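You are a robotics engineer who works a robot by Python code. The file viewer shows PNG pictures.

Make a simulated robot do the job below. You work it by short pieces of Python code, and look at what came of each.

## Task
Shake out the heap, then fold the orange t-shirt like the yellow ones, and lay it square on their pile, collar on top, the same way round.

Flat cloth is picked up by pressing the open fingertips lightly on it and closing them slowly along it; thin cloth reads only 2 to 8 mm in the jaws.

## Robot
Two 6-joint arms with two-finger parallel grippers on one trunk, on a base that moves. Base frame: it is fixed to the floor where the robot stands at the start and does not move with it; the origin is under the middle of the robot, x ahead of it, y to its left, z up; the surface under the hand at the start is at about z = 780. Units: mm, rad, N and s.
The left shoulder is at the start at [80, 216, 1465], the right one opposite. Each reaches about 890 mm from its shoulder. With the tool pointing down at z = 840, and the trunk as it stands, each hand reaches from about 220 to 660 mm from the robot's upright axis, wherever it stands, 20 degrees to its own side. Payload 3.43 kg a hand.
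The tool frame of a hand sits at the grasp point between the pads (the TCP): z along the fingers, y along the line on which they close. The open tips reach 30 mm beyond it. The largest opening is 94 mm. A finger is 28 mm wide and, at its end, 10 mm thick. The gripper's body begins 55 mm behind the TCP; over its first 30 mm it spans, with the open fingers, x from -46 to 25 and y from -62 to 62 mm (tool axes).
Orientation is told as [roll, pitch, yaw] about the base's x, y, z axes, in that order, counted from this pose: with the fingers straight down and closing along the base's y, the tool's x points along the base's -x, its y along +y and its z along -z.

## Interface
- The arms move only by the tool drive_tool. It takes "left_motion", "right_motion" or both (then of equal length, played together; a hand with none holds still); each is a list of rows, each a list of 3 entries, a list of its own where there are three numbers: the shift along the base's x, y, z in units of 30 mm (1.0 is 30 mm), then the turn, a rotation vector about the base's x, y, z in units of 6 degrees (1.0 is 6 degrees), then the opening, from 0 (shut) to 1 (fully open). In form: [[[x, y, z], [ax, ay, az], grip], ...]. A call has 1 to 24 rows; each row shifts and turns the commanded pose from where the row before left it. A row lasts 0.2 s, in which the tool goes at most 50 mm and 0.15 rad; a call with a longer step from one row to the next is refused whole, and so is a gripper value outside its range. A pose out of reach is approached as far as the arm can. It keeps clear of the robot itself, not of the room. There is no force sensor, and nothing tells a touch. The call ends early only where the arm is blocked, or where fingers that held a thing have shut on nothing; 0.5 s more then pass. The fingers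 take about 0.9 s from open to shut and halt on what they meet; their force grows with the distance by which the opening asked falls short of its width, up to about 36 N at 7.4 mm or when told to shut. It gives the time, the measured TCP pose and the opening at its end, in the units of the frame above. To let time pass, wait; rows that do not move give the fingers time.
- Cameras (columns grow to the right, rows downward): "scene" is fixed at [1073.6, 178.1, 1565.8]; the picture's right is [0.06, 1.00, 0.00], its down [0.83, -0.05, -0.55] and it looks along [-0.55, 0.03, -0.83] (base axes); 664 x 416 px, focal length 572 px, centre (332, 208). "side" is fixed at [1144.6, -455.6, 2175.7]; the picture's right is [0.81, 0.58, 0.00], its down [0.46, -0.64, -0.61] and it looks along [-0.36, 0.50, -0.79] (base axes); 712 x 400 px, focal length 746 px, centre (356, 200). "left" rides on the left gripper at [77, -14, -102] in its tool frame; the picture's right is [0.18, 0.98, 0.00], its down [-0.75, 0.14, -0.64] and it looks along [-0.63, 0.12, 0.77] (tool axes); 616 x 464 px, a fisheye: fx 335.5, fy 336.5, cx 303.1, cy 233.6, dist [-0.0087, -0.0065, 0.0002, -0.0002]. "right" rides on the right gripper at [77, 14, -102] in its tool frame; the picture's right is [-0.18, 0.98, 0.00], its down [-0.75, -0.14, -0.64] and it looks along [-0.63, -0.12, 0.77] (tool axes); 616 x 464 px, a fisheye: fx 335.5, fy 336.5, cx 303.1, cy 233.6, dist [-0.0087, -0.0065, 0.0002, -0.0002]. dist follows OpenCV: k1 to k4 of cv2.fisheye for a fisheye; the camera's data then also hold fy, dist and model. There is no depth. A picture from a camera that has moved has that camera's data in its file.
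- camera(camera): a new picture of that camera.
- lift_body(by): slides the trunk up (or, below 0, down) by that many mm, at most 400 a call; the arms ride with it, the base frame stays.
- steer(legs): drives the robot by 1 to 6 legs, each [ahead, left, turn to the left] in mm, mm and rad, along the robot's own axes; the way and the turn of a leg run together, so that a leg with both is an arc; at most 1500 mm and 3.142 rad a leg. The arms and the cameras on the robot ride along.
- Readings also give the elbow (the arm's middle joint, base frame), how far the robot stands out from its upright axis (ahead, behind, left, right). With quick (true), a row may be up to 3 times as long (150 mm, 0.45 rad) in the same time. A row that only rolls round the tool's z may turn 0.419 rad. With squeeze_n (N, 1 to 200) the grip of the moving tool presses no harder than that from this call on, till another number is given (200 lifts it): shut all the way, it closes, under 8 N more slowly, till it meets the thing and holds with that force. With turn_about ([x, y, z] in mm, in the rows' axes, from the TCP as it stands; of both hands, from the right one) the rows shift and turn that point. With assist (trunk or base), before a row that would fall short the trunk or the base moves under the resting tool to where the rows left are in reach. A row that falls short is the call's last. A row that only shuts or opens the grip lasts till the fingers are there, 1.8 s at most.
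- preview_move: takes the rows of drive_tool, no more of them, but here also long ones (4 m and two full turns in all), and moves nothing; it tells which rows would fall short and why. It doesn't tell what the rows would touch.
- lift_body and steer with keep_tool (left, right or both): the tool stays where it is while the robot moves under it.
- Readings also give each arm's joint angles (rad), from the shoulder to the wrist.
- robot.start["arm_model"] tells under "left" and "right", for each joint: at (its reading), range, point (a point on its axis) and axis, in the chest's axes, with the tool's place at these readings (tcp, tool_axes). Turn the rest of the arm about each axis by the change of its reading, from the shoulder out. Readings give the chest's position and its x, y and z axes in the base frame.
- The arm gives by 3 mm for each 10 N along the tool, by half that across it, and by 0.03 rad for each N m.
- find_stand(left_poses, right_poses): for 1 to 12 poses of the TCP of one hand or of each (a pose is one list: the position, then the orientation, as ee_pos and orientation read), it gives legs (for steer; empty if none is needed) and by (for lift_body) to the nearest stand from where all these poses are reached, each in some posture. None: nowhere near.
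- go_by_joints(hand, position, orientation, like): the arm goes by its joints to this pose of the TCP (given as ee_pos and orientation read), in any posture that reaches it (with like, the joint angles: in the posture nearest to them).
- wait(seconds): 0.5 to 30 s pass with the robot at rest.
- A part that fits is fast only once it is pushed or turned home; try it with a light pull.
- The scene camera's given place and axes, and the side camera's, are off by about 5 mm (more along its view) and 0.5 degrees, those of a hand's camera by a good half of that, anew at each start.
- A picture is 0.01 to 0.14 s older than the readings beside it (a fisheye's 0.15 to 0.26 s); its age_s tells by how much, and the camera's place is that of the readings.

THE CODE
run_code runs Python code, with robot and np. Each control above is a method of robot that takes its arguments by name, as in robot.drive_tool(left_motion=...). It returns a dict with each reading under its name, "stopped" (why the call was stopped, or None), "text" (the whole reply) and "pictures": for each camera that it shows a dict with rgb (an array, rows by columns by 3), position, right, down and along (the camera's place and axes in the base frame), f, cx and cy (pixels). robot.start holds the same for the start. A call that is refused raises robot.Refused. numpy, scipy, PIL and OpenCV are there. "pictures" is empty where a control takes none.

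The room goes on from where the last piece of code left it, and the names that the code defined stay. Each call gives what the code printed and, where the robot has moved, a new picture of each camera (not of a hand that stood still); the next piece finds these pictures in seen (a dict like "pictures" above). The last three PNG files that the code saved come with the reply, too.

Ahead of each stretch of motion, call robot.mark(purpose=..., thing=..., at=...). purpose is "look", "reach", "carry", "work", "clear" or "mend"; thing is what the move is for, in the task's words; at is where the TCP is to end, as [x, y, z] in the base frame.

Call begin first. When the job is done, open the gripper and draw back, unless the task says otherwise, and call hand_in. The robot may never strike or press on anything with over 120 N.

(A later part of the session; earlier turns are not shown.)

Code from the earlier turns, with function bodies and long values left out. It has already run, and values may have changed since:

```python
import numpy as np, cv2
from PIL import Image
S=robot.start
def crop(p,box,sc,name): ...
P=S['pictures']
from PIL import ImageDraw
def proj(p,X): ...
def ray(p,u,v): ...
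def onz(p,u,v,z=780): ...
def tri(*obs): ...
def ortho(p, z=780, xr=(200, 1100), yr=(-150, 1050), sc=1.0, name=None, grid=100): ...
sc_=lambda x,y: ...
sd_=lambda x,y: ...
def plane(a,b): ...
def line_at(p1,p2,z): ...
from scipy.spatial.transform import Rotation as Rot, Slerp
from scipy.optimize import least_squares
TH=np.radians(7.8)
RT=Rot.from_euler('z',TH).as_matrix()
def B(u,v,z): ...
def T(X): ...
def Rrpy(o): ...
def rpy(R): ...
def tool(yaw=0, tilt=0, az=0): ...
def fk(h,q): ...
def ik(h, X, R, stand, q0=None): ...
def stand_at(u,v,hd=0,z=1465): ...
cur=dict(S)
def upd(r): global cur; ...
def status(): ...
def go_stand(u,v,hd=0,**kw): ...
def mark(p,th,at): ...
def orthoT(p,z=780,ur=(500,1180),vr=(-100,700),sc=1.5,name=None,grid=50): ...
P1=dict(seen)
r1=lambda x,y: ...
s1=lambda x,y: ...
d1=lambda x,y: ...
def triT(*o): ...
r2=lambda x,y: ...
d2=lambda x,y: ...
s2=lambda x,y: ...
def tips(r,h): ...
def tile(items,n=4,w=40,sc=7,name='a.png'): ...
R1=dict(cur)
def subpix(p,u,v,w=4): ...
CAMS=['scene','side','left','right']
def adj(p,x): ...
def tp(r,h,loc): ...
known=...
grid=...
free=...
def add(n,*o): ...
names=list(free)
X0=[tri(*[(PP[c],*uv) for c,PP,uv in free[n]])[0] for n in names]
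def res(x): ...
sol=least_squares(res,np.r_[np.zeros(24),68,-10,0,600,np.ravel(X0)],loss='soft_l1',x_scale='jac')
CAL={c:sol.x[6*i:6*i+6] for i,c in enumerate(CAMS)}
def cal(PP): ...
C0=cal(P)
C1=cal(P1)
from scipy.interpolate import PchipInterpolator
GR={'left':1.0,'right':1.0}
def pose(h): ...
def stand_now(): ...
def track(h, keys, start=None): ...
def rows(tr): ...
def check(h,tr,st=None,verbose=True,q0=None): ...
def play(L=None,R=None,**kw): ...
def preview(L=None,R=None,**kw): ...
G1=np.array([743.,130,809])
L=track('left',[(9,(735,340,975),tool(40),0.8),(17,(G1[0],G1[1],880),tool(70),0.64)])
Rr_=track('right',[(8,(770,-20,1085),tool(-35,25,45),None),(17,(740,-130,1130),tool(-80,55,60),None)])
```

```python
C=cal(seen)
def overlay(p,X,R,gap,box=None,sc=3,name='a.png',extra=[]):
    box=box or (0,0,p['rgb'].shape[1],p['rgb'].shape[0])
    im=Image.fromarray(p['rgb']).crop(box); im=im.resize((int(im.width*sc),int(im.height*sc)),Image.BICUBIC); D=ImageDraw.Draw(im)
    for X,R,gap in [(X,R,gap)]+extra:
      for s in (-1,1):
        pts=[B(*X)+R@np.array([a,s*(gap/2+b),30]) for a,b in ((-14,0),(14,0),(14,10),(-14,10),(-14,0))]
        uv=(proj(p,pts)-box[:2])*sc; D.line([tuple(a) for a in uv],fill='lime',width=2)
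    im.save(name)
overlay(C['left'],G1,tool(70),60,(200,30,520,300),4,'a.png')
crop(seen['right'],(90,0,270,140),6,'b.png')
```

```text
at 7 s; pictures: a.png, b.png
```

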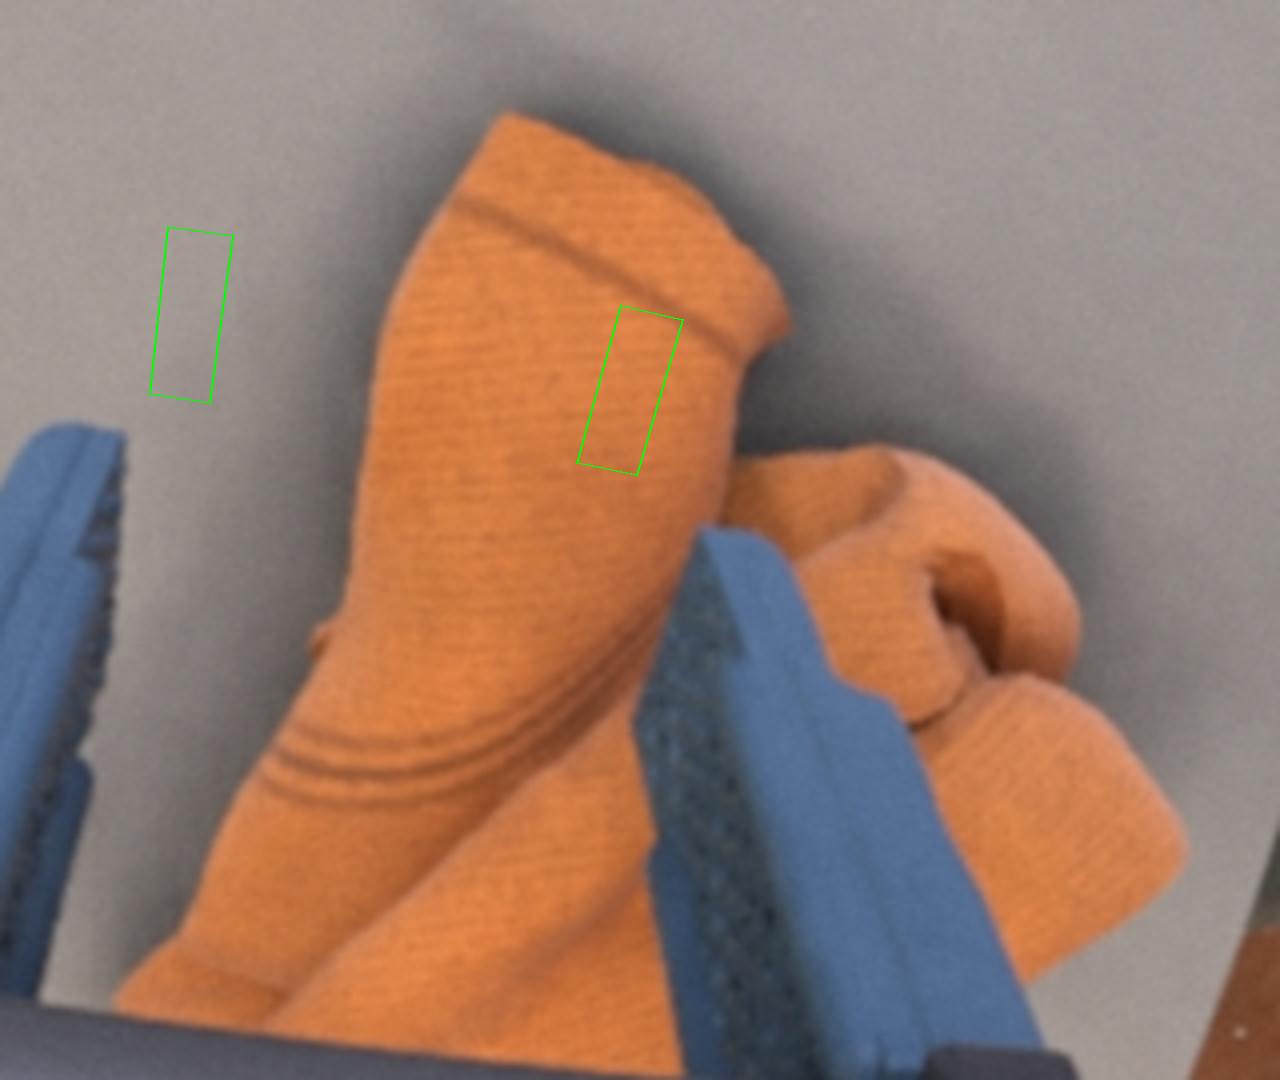

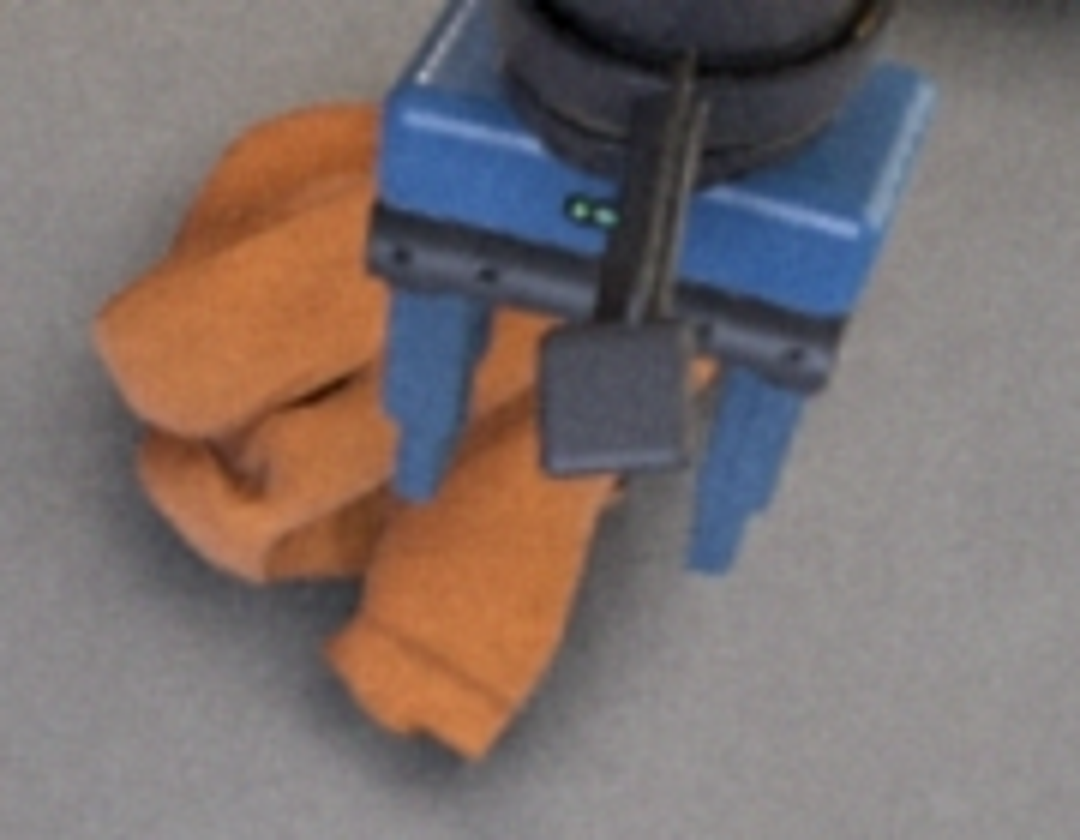

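```python
L=track('left',[(4,G1+[0,0,4],tool(70),0.64),(5,G1,None,0.64)])
play(L); status()
L=track('left',[(7,None,None,0.0),(9,None,None,0.0)])
play(L); status()
```

```text
left off [ 1.3 -1.3  5.8] 0.8
left T [744.3 128.7 814.8] z-axis [-0.01  0.01 -1.  ] y-axis [-0.94  0.35  0.01] gap 60.3 q [-0.6   0.51  0.    0.7   0.   -1.22  1.82] elb [ 513.  286. 1166.]
right T [ 740.2 -128.8 1129.6] z-axis [ 0.41  0.71 -0.57] y-axis [ 0.85 -0.06  0.53] gap 94.0 q [ 0.66  0.2   0.    1.9   1.08 -1.97  1.25] elb [ 427.  -95. 1118.]
base T [259. 187.   0.] -0.0 chest 1464.8 t 8.8
left off [-0.8 -0.1  0.3] 1.0
left T [743.4 128.6 815.1] z-axis [-0. -0. -1.] y-axis [-0.94  0.34  0.  ] gap 7.8 q [-0.6   0.49  0.    0.73  0.   -1.22  1.82] elb [ 508.  290. 1163.]
right T [ 739.6 -129.1 1130.3] z-axis [ 0.41  0.71 -0.57] y-axis [ 0.85 -0.06  0.53] gap 94.0 q [ 0.66  0.2   0.    1.9   1.08 -1.97  1.25] elb [ 427.  -96. 1118.]
base T [259. 187.   0.] -0.0 chest 1464.7 t 16.1
at 16 s; pictures: scene, left, side
```

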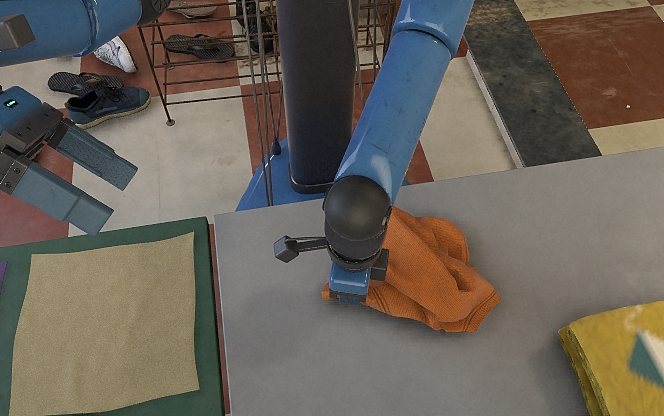

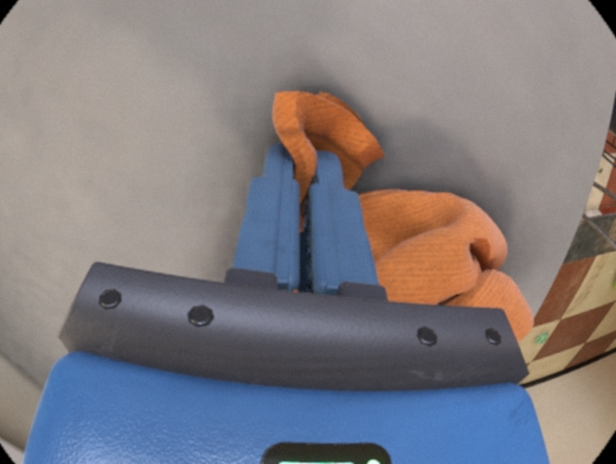

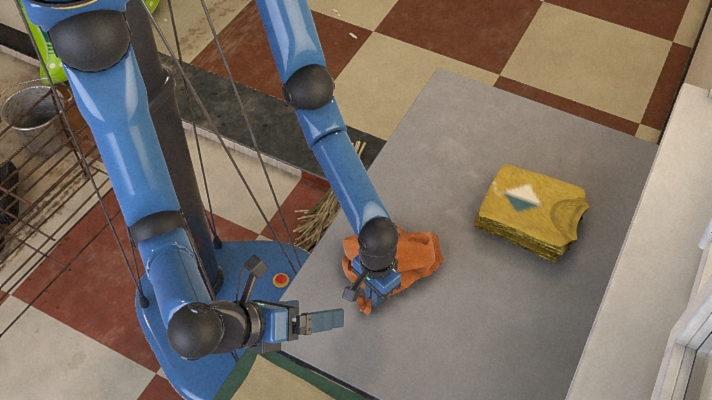

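```python
L=track('left',[(5,(750,160,920),tool(55,8,-20),0),(11,(780,205,1100),tool(12,28,-20),0),(18,(815,240,1290),tool(-42,50,-18),0),(24,(830,250,1400),tool(-86,66,-15),0)])
Q,PT=check('left',L); preview(L)
mark('work','orange t-shirt (shake out)',(830,250,1400))
play(L); status()
```

```text
left rows 24 max step 33.4 0.146 ik err 0.0 at 15 max dq 0.18 q end [-0.33  0.57  0.    2.36 -0.06 -1.78 -1.23] min elbow z 1117.0
every row is in reach
left off [-0.1  0.9 -6.9] 0.6
left T [ 829.9  250.9 1393.1] z-axis [ 0.88 -0.24 -0.4 ] y-axis [0.45 0.21 0.87] gap 4.3 q [-0.32  0.54  0.    2.38 -0.05 -1.76 -1.23] elb [ 548.  335. 1174.]
right T [ 741.4 -129.2 1129.3] z-axis [ 0.41  0.71 -0.57] y-axis [ 0.85 -0.06  0.53] gap 94.0 q [ 0.66  0.2   0.    1.9   1.08 -1.97  1.25] elb [ 427.  -96. 1118.]
base T [259. 187.   0.] -0.0 chest 1464.6 t 21.4
at 21 s; pictures: scene, left, side
```

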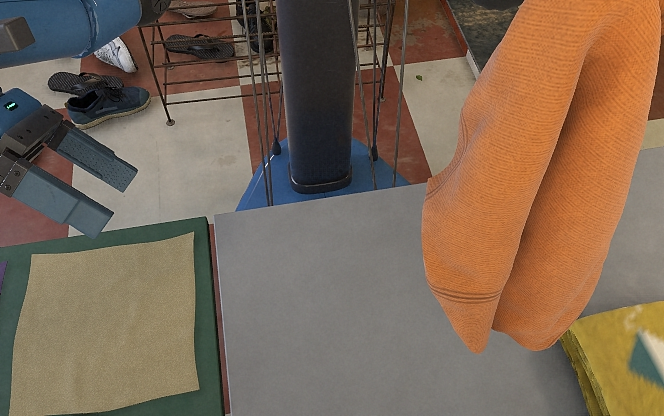

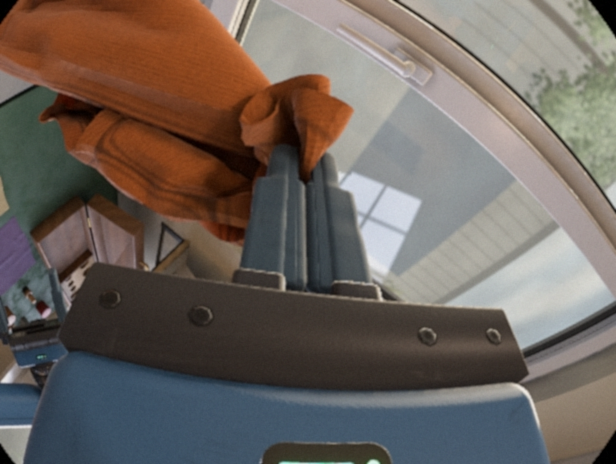

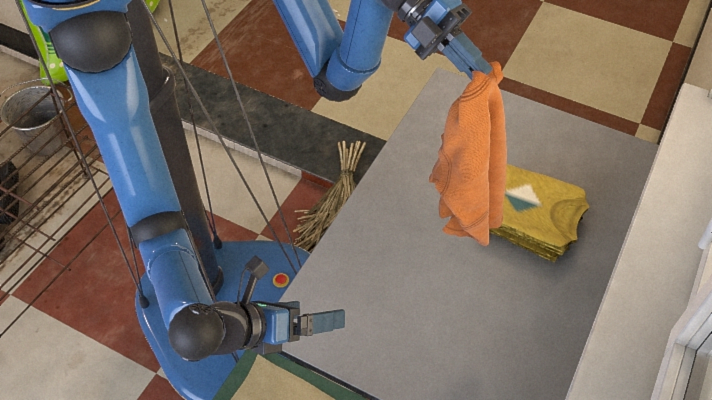

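```python
P2=dict(seen); P2['right']=robot.camera(camera='right')['pictures']['right']
crop(P2['side'],(410,40,540,260),5,'a.png')
crop(P2['right'],(100,0,500,200),3,'b.png')
crop(P2['left'],(0,0,380,260),3,'c.png')
```

```text
at 25 s; pictures: a.png, b.png, c.png
```

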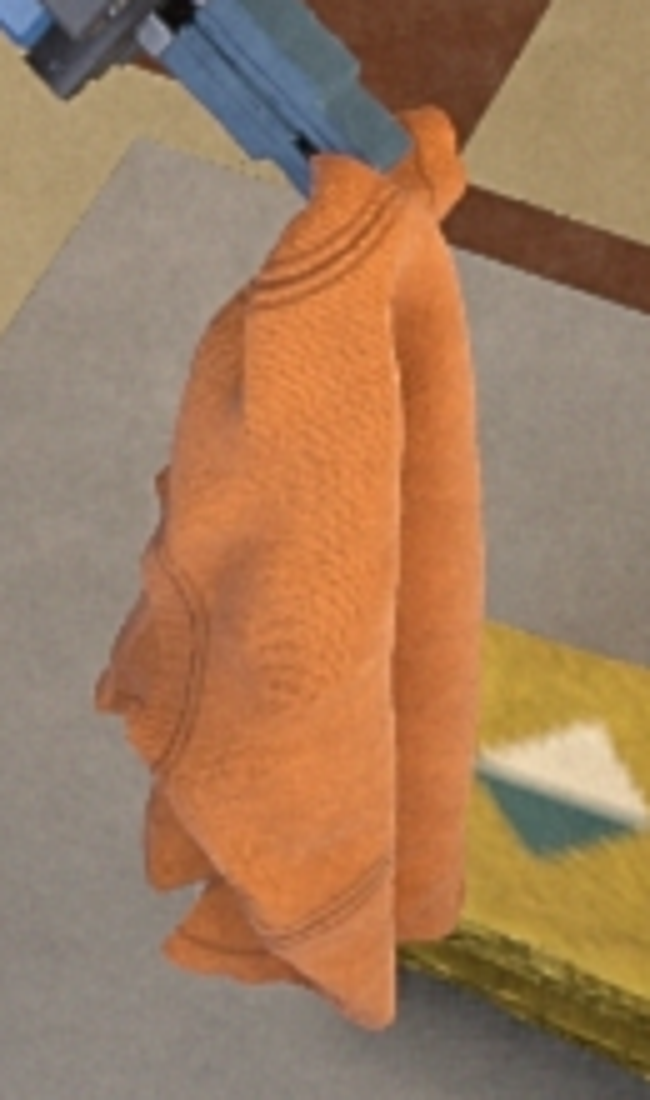

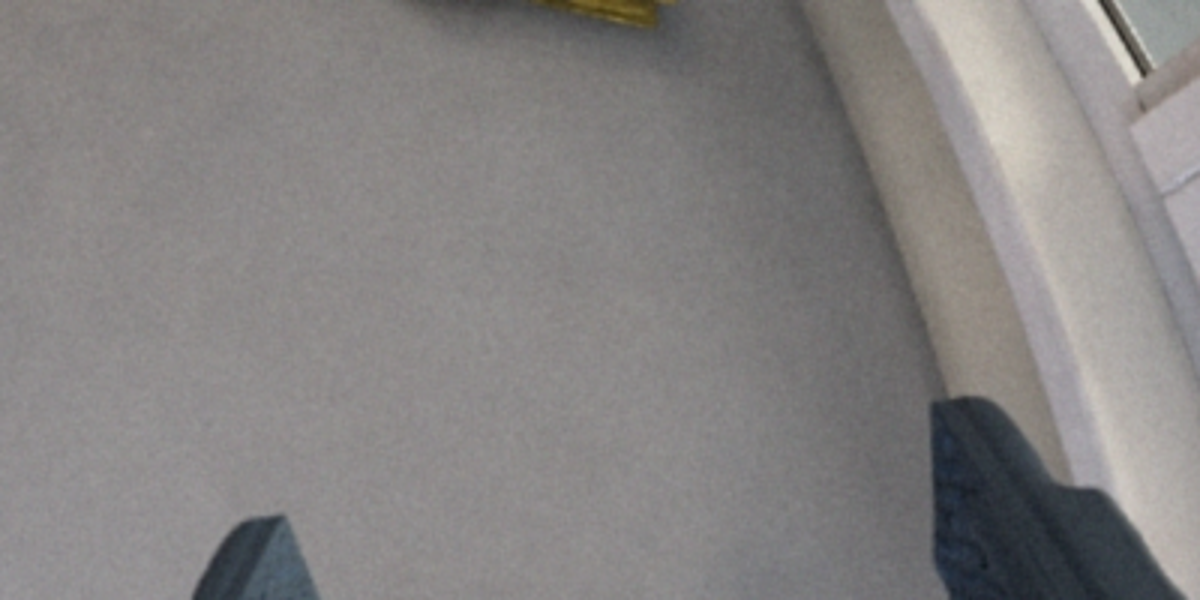

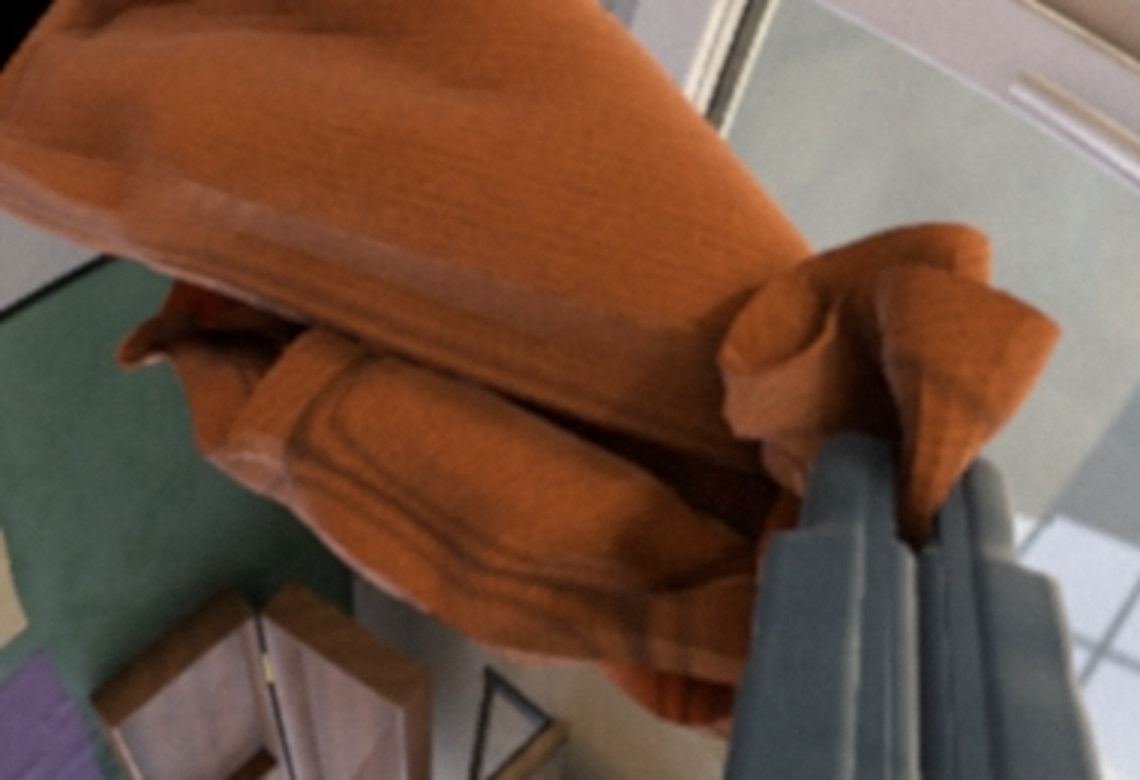

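```python
crop(P2['scene'],(400,120,600,370),4,'a.png')
crop(P2['side'],(420,130,520,255),8,'b.png')
```

```text
at 25 s; pictures: a.png, b.png
```

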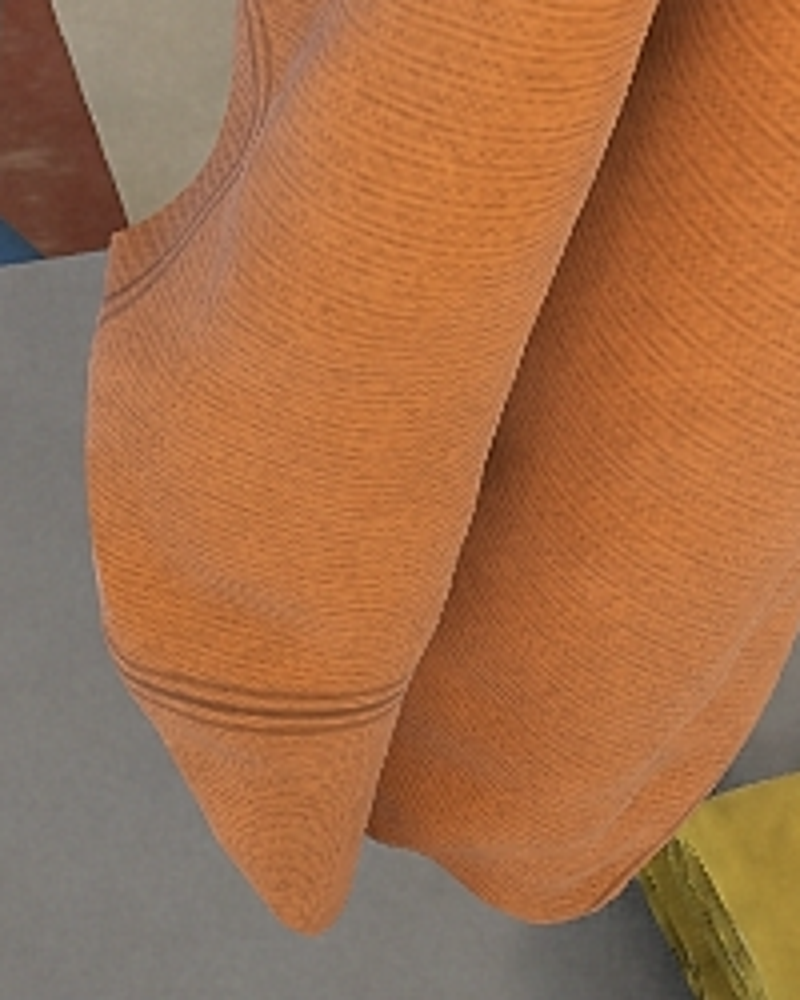

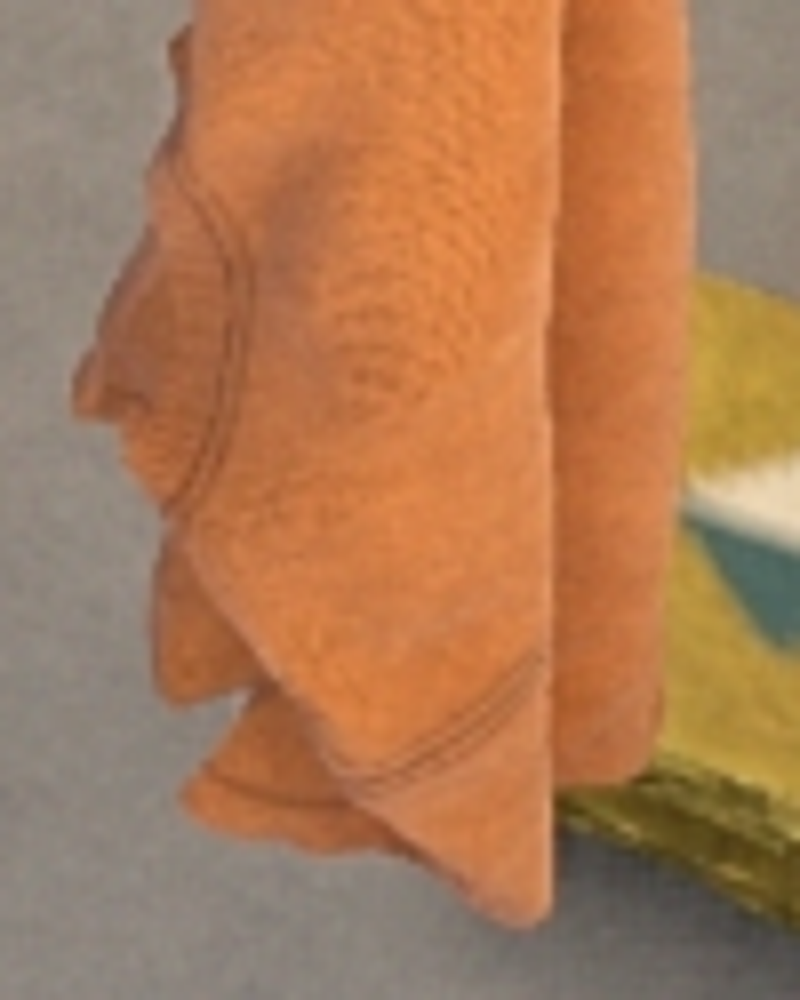

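```python
C2=cal(P2)
s=lambda x,y:(C2['scene'],400+x/4,120+y/4); d=lambda x,y:(C2['side'],420+x/8,130+y/8); l=lambda x,y:(C2['left'],x/3,y/3)
print('collar tip low',triT(s(115,235),d(120,440)))
print('collar seam low',triT(s(100,315),d(175,515)))
print('seam at edge',triT(s(118,665),d(350,790)))
print('seam right',triT(s(405,695),d(545,660)))
print('tip',triT(s(315,935),d(530,925)))
print('collar mid',triT(s(255,130),d(243,310)))
print('hem',triT(s(560,920),d(630,780)))
# epipolar help
def epi(pa,uv,pb,zs):
    return [(z,T(onz(pa,*uv,z)).round(),proj(pb,onz(pa,*uv,z)).round(1)) for z in zs]
for z,X,uv in epi(C2['side'],d(185,800)[1:],C2['scene'],(850,900,950,1000)): print(z,X,uv,proj(C2['left'],B(*X)).round())
```

```text
collar tip low (array([ 826.2,  166.8, 1181.5]), array([1.5, 1.5]))
collar seam low (array([ 842.6,  159.1, 1175.9]), array([0.3, 0.3]))
seam at edge (array([ 891.3,  158.7, 1109.1]), array([0.4, 0.4]))
seam right (array([ 912.9,  215.6, 1108.7]), array([4.1, 4.1]))
tip (array([ 927.3,  215. , 1007.4]), array([0.3, 0.3]))
collar mid (array([ 842.9,  179.7, 1227.3]), array([3.1, 3.1]))
hem (array([928.2, 289.1, 977.2]), array([1.2, 1.2]))
850 [810. 320. 850.] [499.2 295.1] [-50. -69.]
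900 [819. 285. 900.] [485.5 290.3] [-42. -47.]
950 [829. 250. 950.] [469.7 284.8] [-31. -21.]
1000 [ 839.  215. 1000.] [451.4 278.4] [-15.  10.]
at 25 s; pictures: none, as the robot has not moved
```

```python
def frame(z,x):
    z=np.array(z,float);z/=np.linalg.norm(z);x=np.array(x,float);x-=z*(x@z);x/=np.linalg.norm(x)
    return RT@np.array([x,np.cross(z,x),z]).T
zR=np.array([0.40,0.90,0.12]); zR/=np.linalg.norm(zR)
RG=frame(zR,(-0.5,0,0.85)); G2=np.array([879,159,1126.])
R_=track('right',[(8,G2-100*zR,RG,0.75)])
check('right',R_); preview(R=R_)
print(ik('right',B(*G2),RG,stand_now(),cur['right_joint angles'])[:2])
mark('reach','orange t-shirt (other shoulder)',G2)
play(R=R_); status()
```

```text
right rows 8 max step 27.6 0.095 ik err 0.0 at 6 max dq 0.1 q end [ 0.21  0.2   0.    1.41  1.69 -1.36  1.09] min elbow z 1112.0
every row is in reach
(array([-0.00196907,  0.2852934 ,  0.        ,  1.31941486,  1.6883049 ,
       -1.14985236,  1.06964936]), np.float64(2.2916629268381756e-13))
right off [-0.6 -0.1  0.7] 0.4
left T [ 830.6  251.1 1393.3] z-axis [ 0.88 -0.24 -0.4 ] y-axis [0.45 0.21 0.87] gap 4.3 q [-0.32  0.55  0.    2.37 -0.06 -1.76 -1.23] elb [ 548.  334. 1175.]
right T [ 838.1   68.2 1114.6] z-axis [0.4  0.91 0.12] y-axis [ 0.79 -0.41  0.46] gap 70.7 q [ 0.22  0.19  0.    1.42  1.68 -1.36  1.1 ] elb [ 443.  -51. 1116.]
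base T [259. 187.   0.] -0.0 chest 1464.6 t 28.3
at 28 s; pictures: scene, right, side
```

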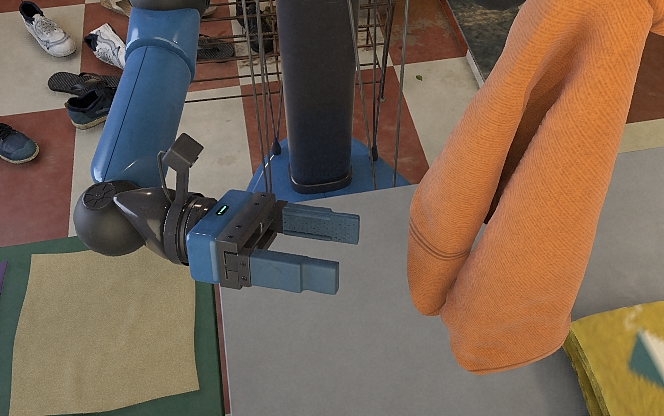

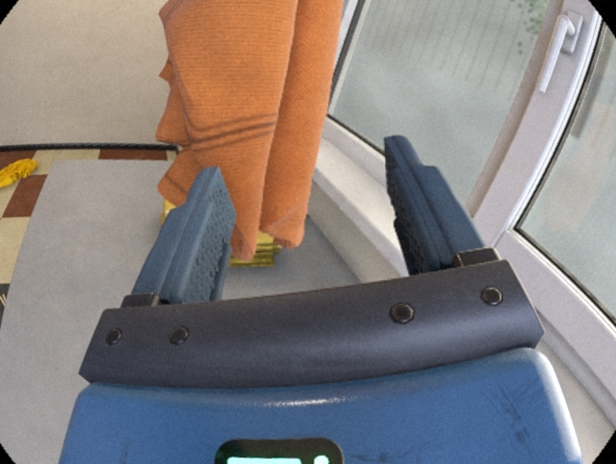

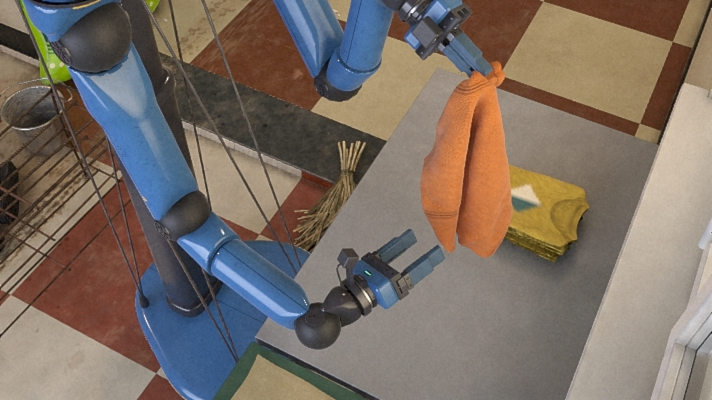

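```python
def snap(cams=('scene','side','left','right')): return {c:robot.camera(camera=c)['pictures'][c] for c in cams}
def omask(rgb):
    h=cv2.cvtColor(rgb,cv2.COLOR_RGB2HSV).astype(int); return (h[...,0]>=5)&(h[...,0]<=17)&(h[...,1]>120)&(h[...,2]>110)
ims=[]
for i in range(6):
    upd(robot.wait(seconds=0.7)); p=snap(('scene',))['scene']; ims.append(p['rgb'][:,380:]); print(cur['clock'],np.argwhere(omask(p['rgb'])[150:,380:]).mean(0).round(1))
Image.fromarray(np.vstack([np.hstack(ims[:3]),np.hstack(ims[3:])])).save('a.png')
```

```text
29.2 [100.8 126.7]
29.9 [100.9 126.7]
30.6 [100.9 126.7]
31.3 [100.9 126.7]
32.0 [101.  126.6]
32.7 [101.  126.7]
at 33 s; pictures: scene, side, a.png
```

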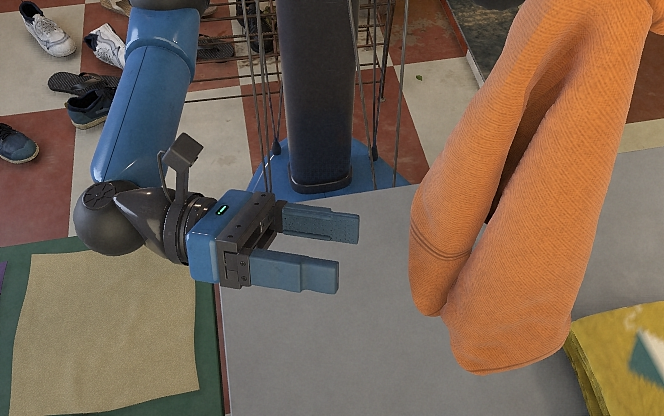

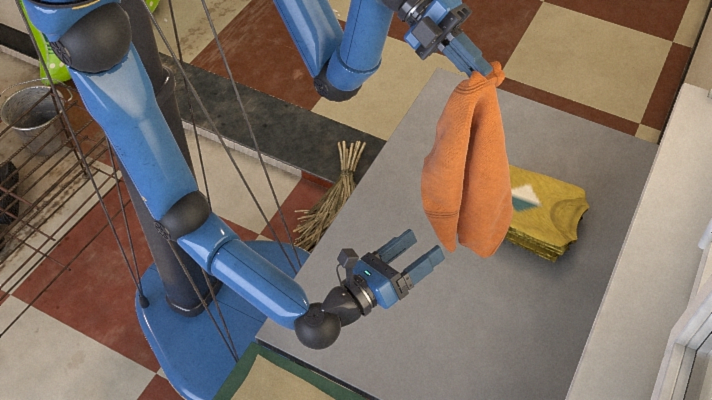

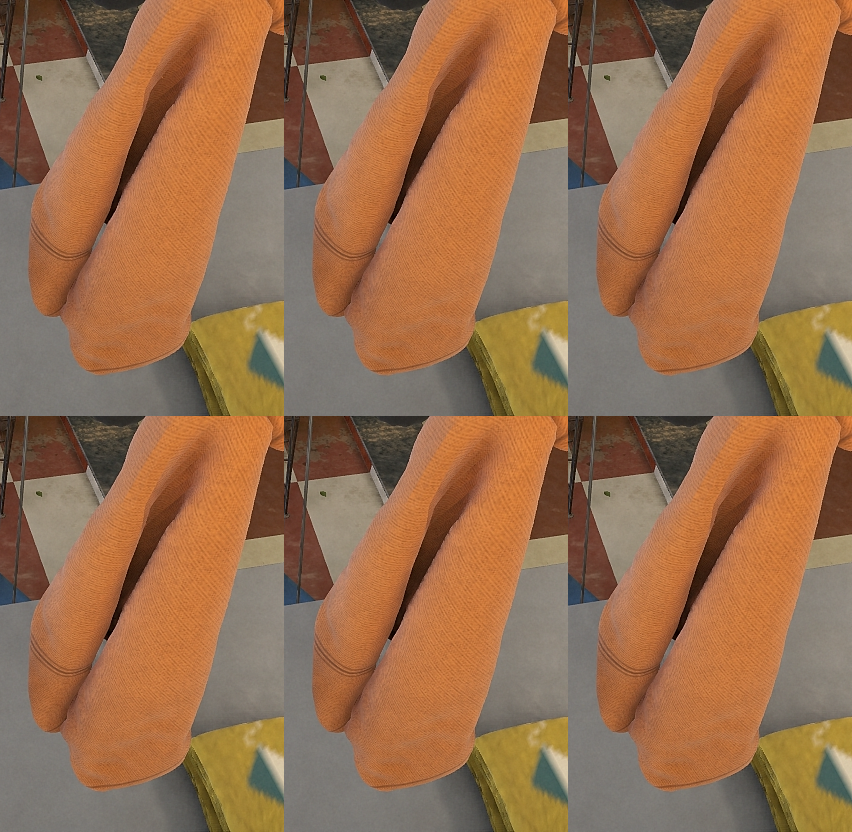

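```python
P3=snap(); C3=cal(P3)
crop(P3['right'],(130,0,360,270),4,'a.png')
crop(P3['side'],(405,110,525,265),7,'b.png')
crop(P3['left'],(0,0,380,300),3,'c.png')
```

```text
at 33 s; pictures: a.png, b.png, c.png
```

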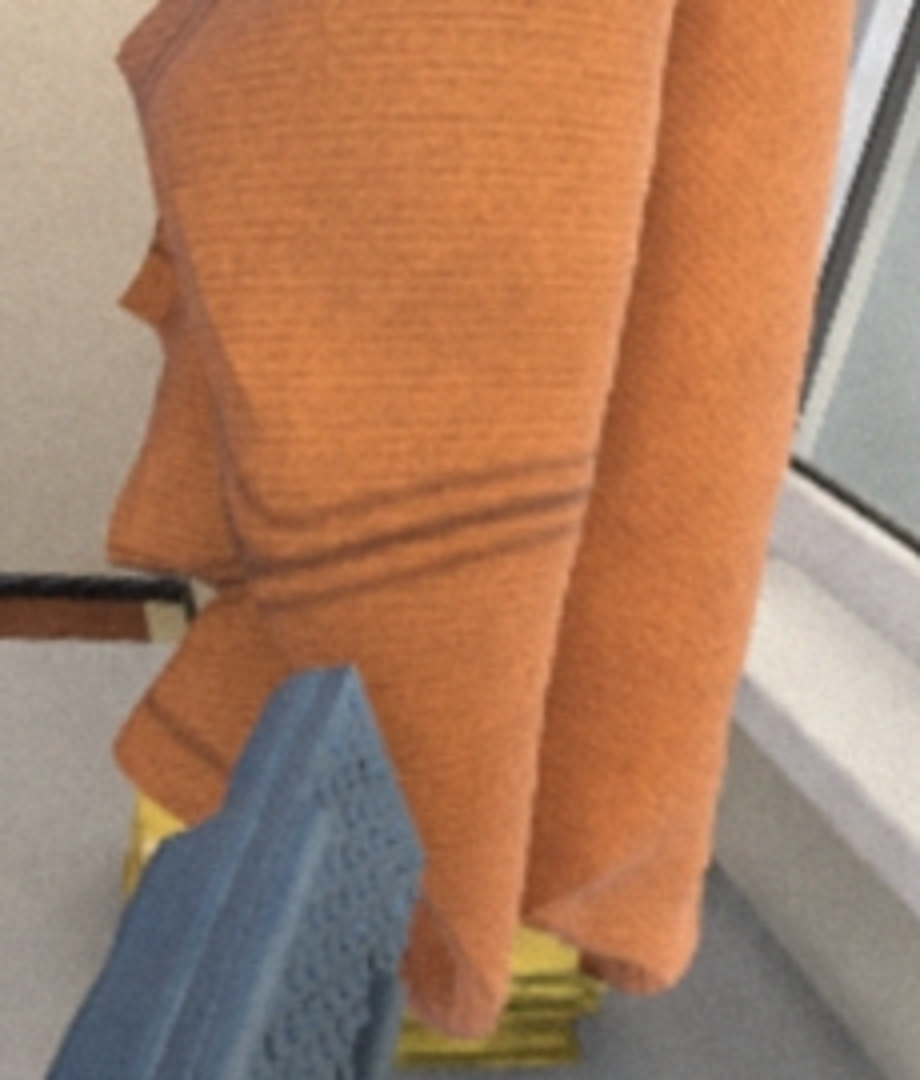

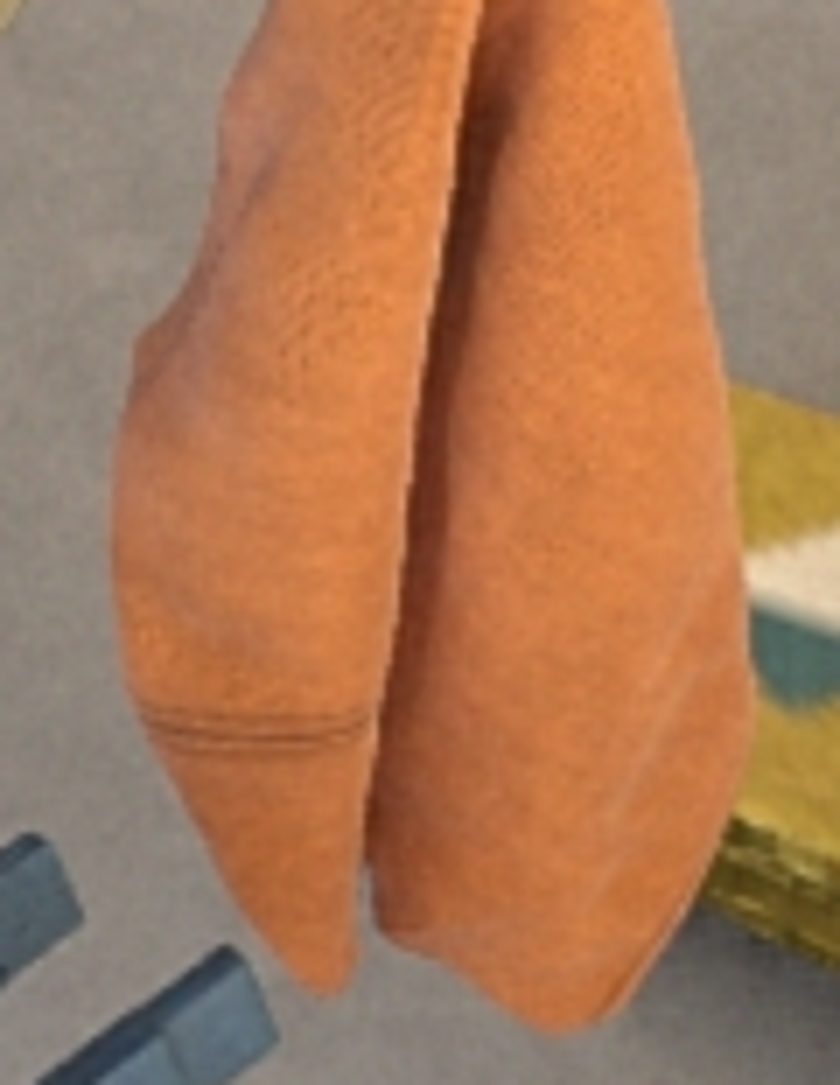

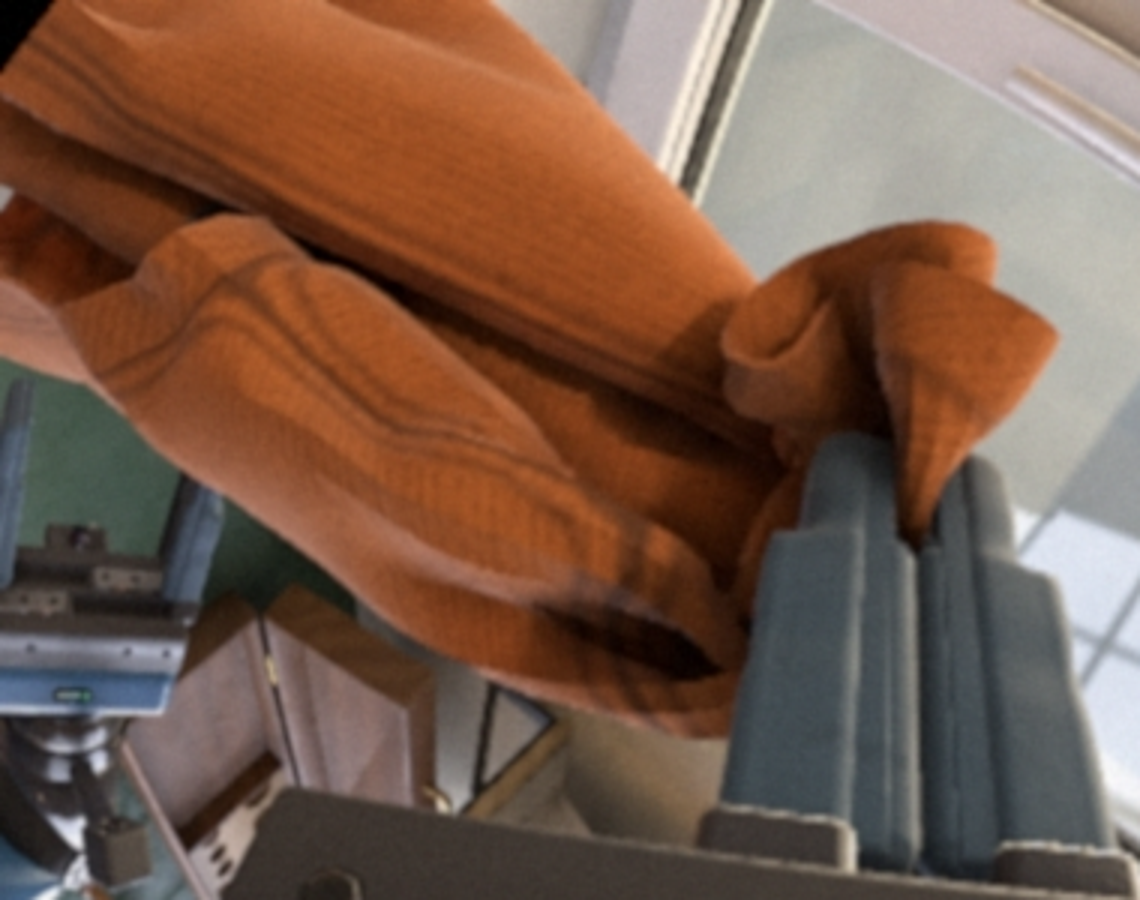

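```python
crop(P3['scene'],(395,130,535,330),5,'a.png')
rr=lambda x,y:(C3['right'],130+x/4,y/4); d=lambda x,y:(C3['side'],405+x/7,110+y/7); l=lambda x,y:(C3['left'],x/3,y/3); s=lambda x,y:(C3['scene'],x,y)
print('seam at edge',triT(rr(245,570),d(140,722),s(411,228)))
print('seam right',triT(rr(585,493),d(372,722),s(470,255)))
print('collar tip',triT(rr(118,60),d(135,345)))
print('collar tip',triT(rr(118,60),l(62,312)))
print('collar seam',triT(rr(140,100),l(105,385)))
print('sleeve tip',triT(rr(465,1035),d(330,995),s(432,316)))
for nm,uv in (('hemA',(120,300)),('hemB',(110,550)),('hemC',(115,745))):
    p=C3['right']; dr=ray(p,130+uv[0]/4,uv[1]/4)
    print(nm,[(T(p['position']+dr*t).round(),proj(C3['left'],p['position']+dr*t).round()*3) for t in (250,300,350,400)])
```

```text
seam at edge (array([ 817.2,  164.6, 1098.3]), array([4.3, 2.2, 6.4]))
seam right (array([ 872.3,  192.9, 1111.4]), array([5.2, 8. , 9.4]))
collar tip (array([ 783.8,  219.8, 1172.2]), array([1.4, 1.4]))
collar tip (array([ 799.5,  192.3, 1177.1]), array([16.4, 16.4]))
collar seam (array([ 805.4,  162.7, 1174.1]), array([19.8, 19.8]))
sleeve tip (array([875.4, 181.6, 995.2]), array([1.4, 2.3, 1.9]))
hemA [(array([ 794.,  225., 1129.]), array([-84., 165.])), (array([ 798.,  275., 1120.]), array([-90., -21.])), (array([ 802.,  324., 1112.]), array([ -72., -210.])), (array([ 805.,  373., 1103.]), array([ -27., -384.]))]
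hemB [(array([ 798.,  213., 1085.]), array([-96., 150.])), (array([ 802.,  260., 1068.]), array([-105.,   -9.])), (array([ 807.,  307., 1051.]), array([ -96., -162.])), (array([ 811.,  353., 1033.]), array([ -69., -303.]))]
hemC [(array([ 801.,  199., 1054.]), array([-99., 159.])), (array([ 806.,  242., 1030.]), array([-111.,   18.])), (array([ 811.,  286., 1006.]), array([-108., -114.])), (array([816., 330., 982.]), array([ -93., -237.]))]
at 33 s; pictures: a.png
```

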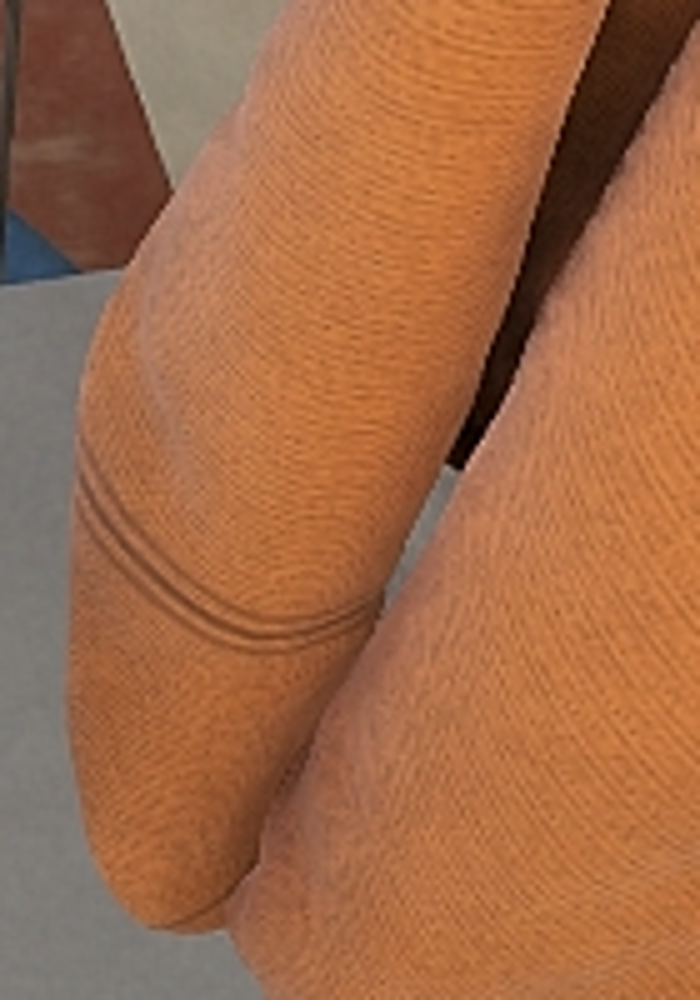

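```python
def dense(pts,n=30):
    pts=np.array(pts,float); t=np.arange(len(pts)); return PchipInterpolator(t,pts)(np.linspace(0,t[-1],n*len(pts)))
sc=dense([(80,460),(110,520),(160,585),(215,622),(265,640),(330,628),(382,603)])/5+[395,130]
for q in [(245,575),(280,570),(330,555),(420,528),(500,508),(560,497)]:
    best=min((tri(rr(*q),(C3['scene'],*a))[1][0],i) for i,a in enumerate(sc))
    X,e=tri(rr(*q),(C3['scene'],*sc[best[1]])); print(q,T(X).round(),e,((proj(C3['side'],X)-[405,110])*7).round())
pL,RL=pose('left'); tipL=pL+T(RL[:,2])*25
for ang in (40,55,70,85):
    Rz=Rot.from_euler('z',np.radians(ang)).as_matrix()
    q,e,pts=ik('left',B(*(tipL+Rz@(pL-tipL))),Rz@RL,stand_now(),cur['left_joint angles']); print(ang,q.round(2),round(e,1),(pts@RT)[[3,5]].round())
```

```text
(245, 575) [ 816.  164. 1099.] [2.3 2.3] [141. 724.]
(280, 570) [ 819.  163. 1102.] [0.6 0.6] [152. 727.]
(330, 555) [ 826.  161. 1106.] [0. 0.] [174. 731.]
(420, 528) [ 838.  162. 1111.] [0. 0.] [222. 737.]
(500, 508) [ 851.  164. 1115.] [0. 0.] [272. 741.]
(560, 497) [ 864.  172. 1116.] [0. 0.] [333. 736.]
40 [-0.66  0.65  0.    2.1  -0.98 -1.78 -0.88] 0.0 [[ 537.  252. 1198.]
 [ 662.  156. 1476.]]
55 [-0.7   0.73  0.    1.9  -1.21 -1.84 -0.71] 0.0 [[ 546.  231. 1218.]
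 [ 691.  110. 1476.]]
70 [-0.7   0.82  0.    1.67 -1.38 -1.95 -0.54] 0.0 [[ 562.  216. 1245.]
 [ 731.   73. 1476.]]
85 [-0.69  0.89  0.    1.47 -1.49 -2.01 -0.37] 17.8 [[ 576.  210. 1266.]
 [ 770.   51. 1464.]]
at 33 s; pictures: none, as the robot has not moved
```

```python
def arc_keys(p,R,piv,ang,n,g=None,shift=(0,0,0)):
    ks=[]
    for i in range(1,n+1):
        f=(1-np.cos(np.pi*i/n))/2; Rz=Rot.from_euler('z',np.radians(ang)*f).as_matrix()
        ks.append((i,piv+Rz@(p-piv)+f*np.array(shift),Rz@R,g))
    return ks
L=track('left',arc_keys(pL,RL,tipL,65,13,0))
check('left',L)
mark('work','orange t-shirt (turn its shoulder to the other hand)',L[0][-1])
play(L); upd(robot.wait(seconds=3)); status()
P4=snap(); C4=cal(P4)
crop(P4['right'],(150,0,450,270),3.5,'a.png')
crop(P4['side'],(405,110,525,265),6,'b.png')
crop(P4['scene'],(390,130,590,400),3.5,'c.png')
```

```text
left rows 13 max step 3.1 0.137 ik err 0.0 at 12 max dq 0.17 q end [-0.7   0.79  0.    1.75 -1.33 -1.91 -0.6 ] min elbow z 1174.0
left off [-0.6 -0.2 -0.1] 0.2
left T [ 837.3  227.3 1393.2] z-axis [ 0.59  0.7  -0.4 ] y-axis [0.   0.5  0.87] gap 4.3 q [-0.7   0.79  0.    1.75 -1.33 -1.91 -0.6 ] elb [ 556.  221. 1236.]
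right T [ 837.9   68.  1114.7] z-axis [0.4  0.91 0.12] y-axis [ 0.79 -0.41  0.46] gap 70.7 q [ 0.22  0.19  0.    1.42  1.68 -1.36  1.1 ] elb [ 443.  -51. 1116.]
base T [259. 187.   0.] -0.0 chest 1464.7 t 38.7
at 39 s; pictures: scene, left, side, a.png, b.png, c.png
```

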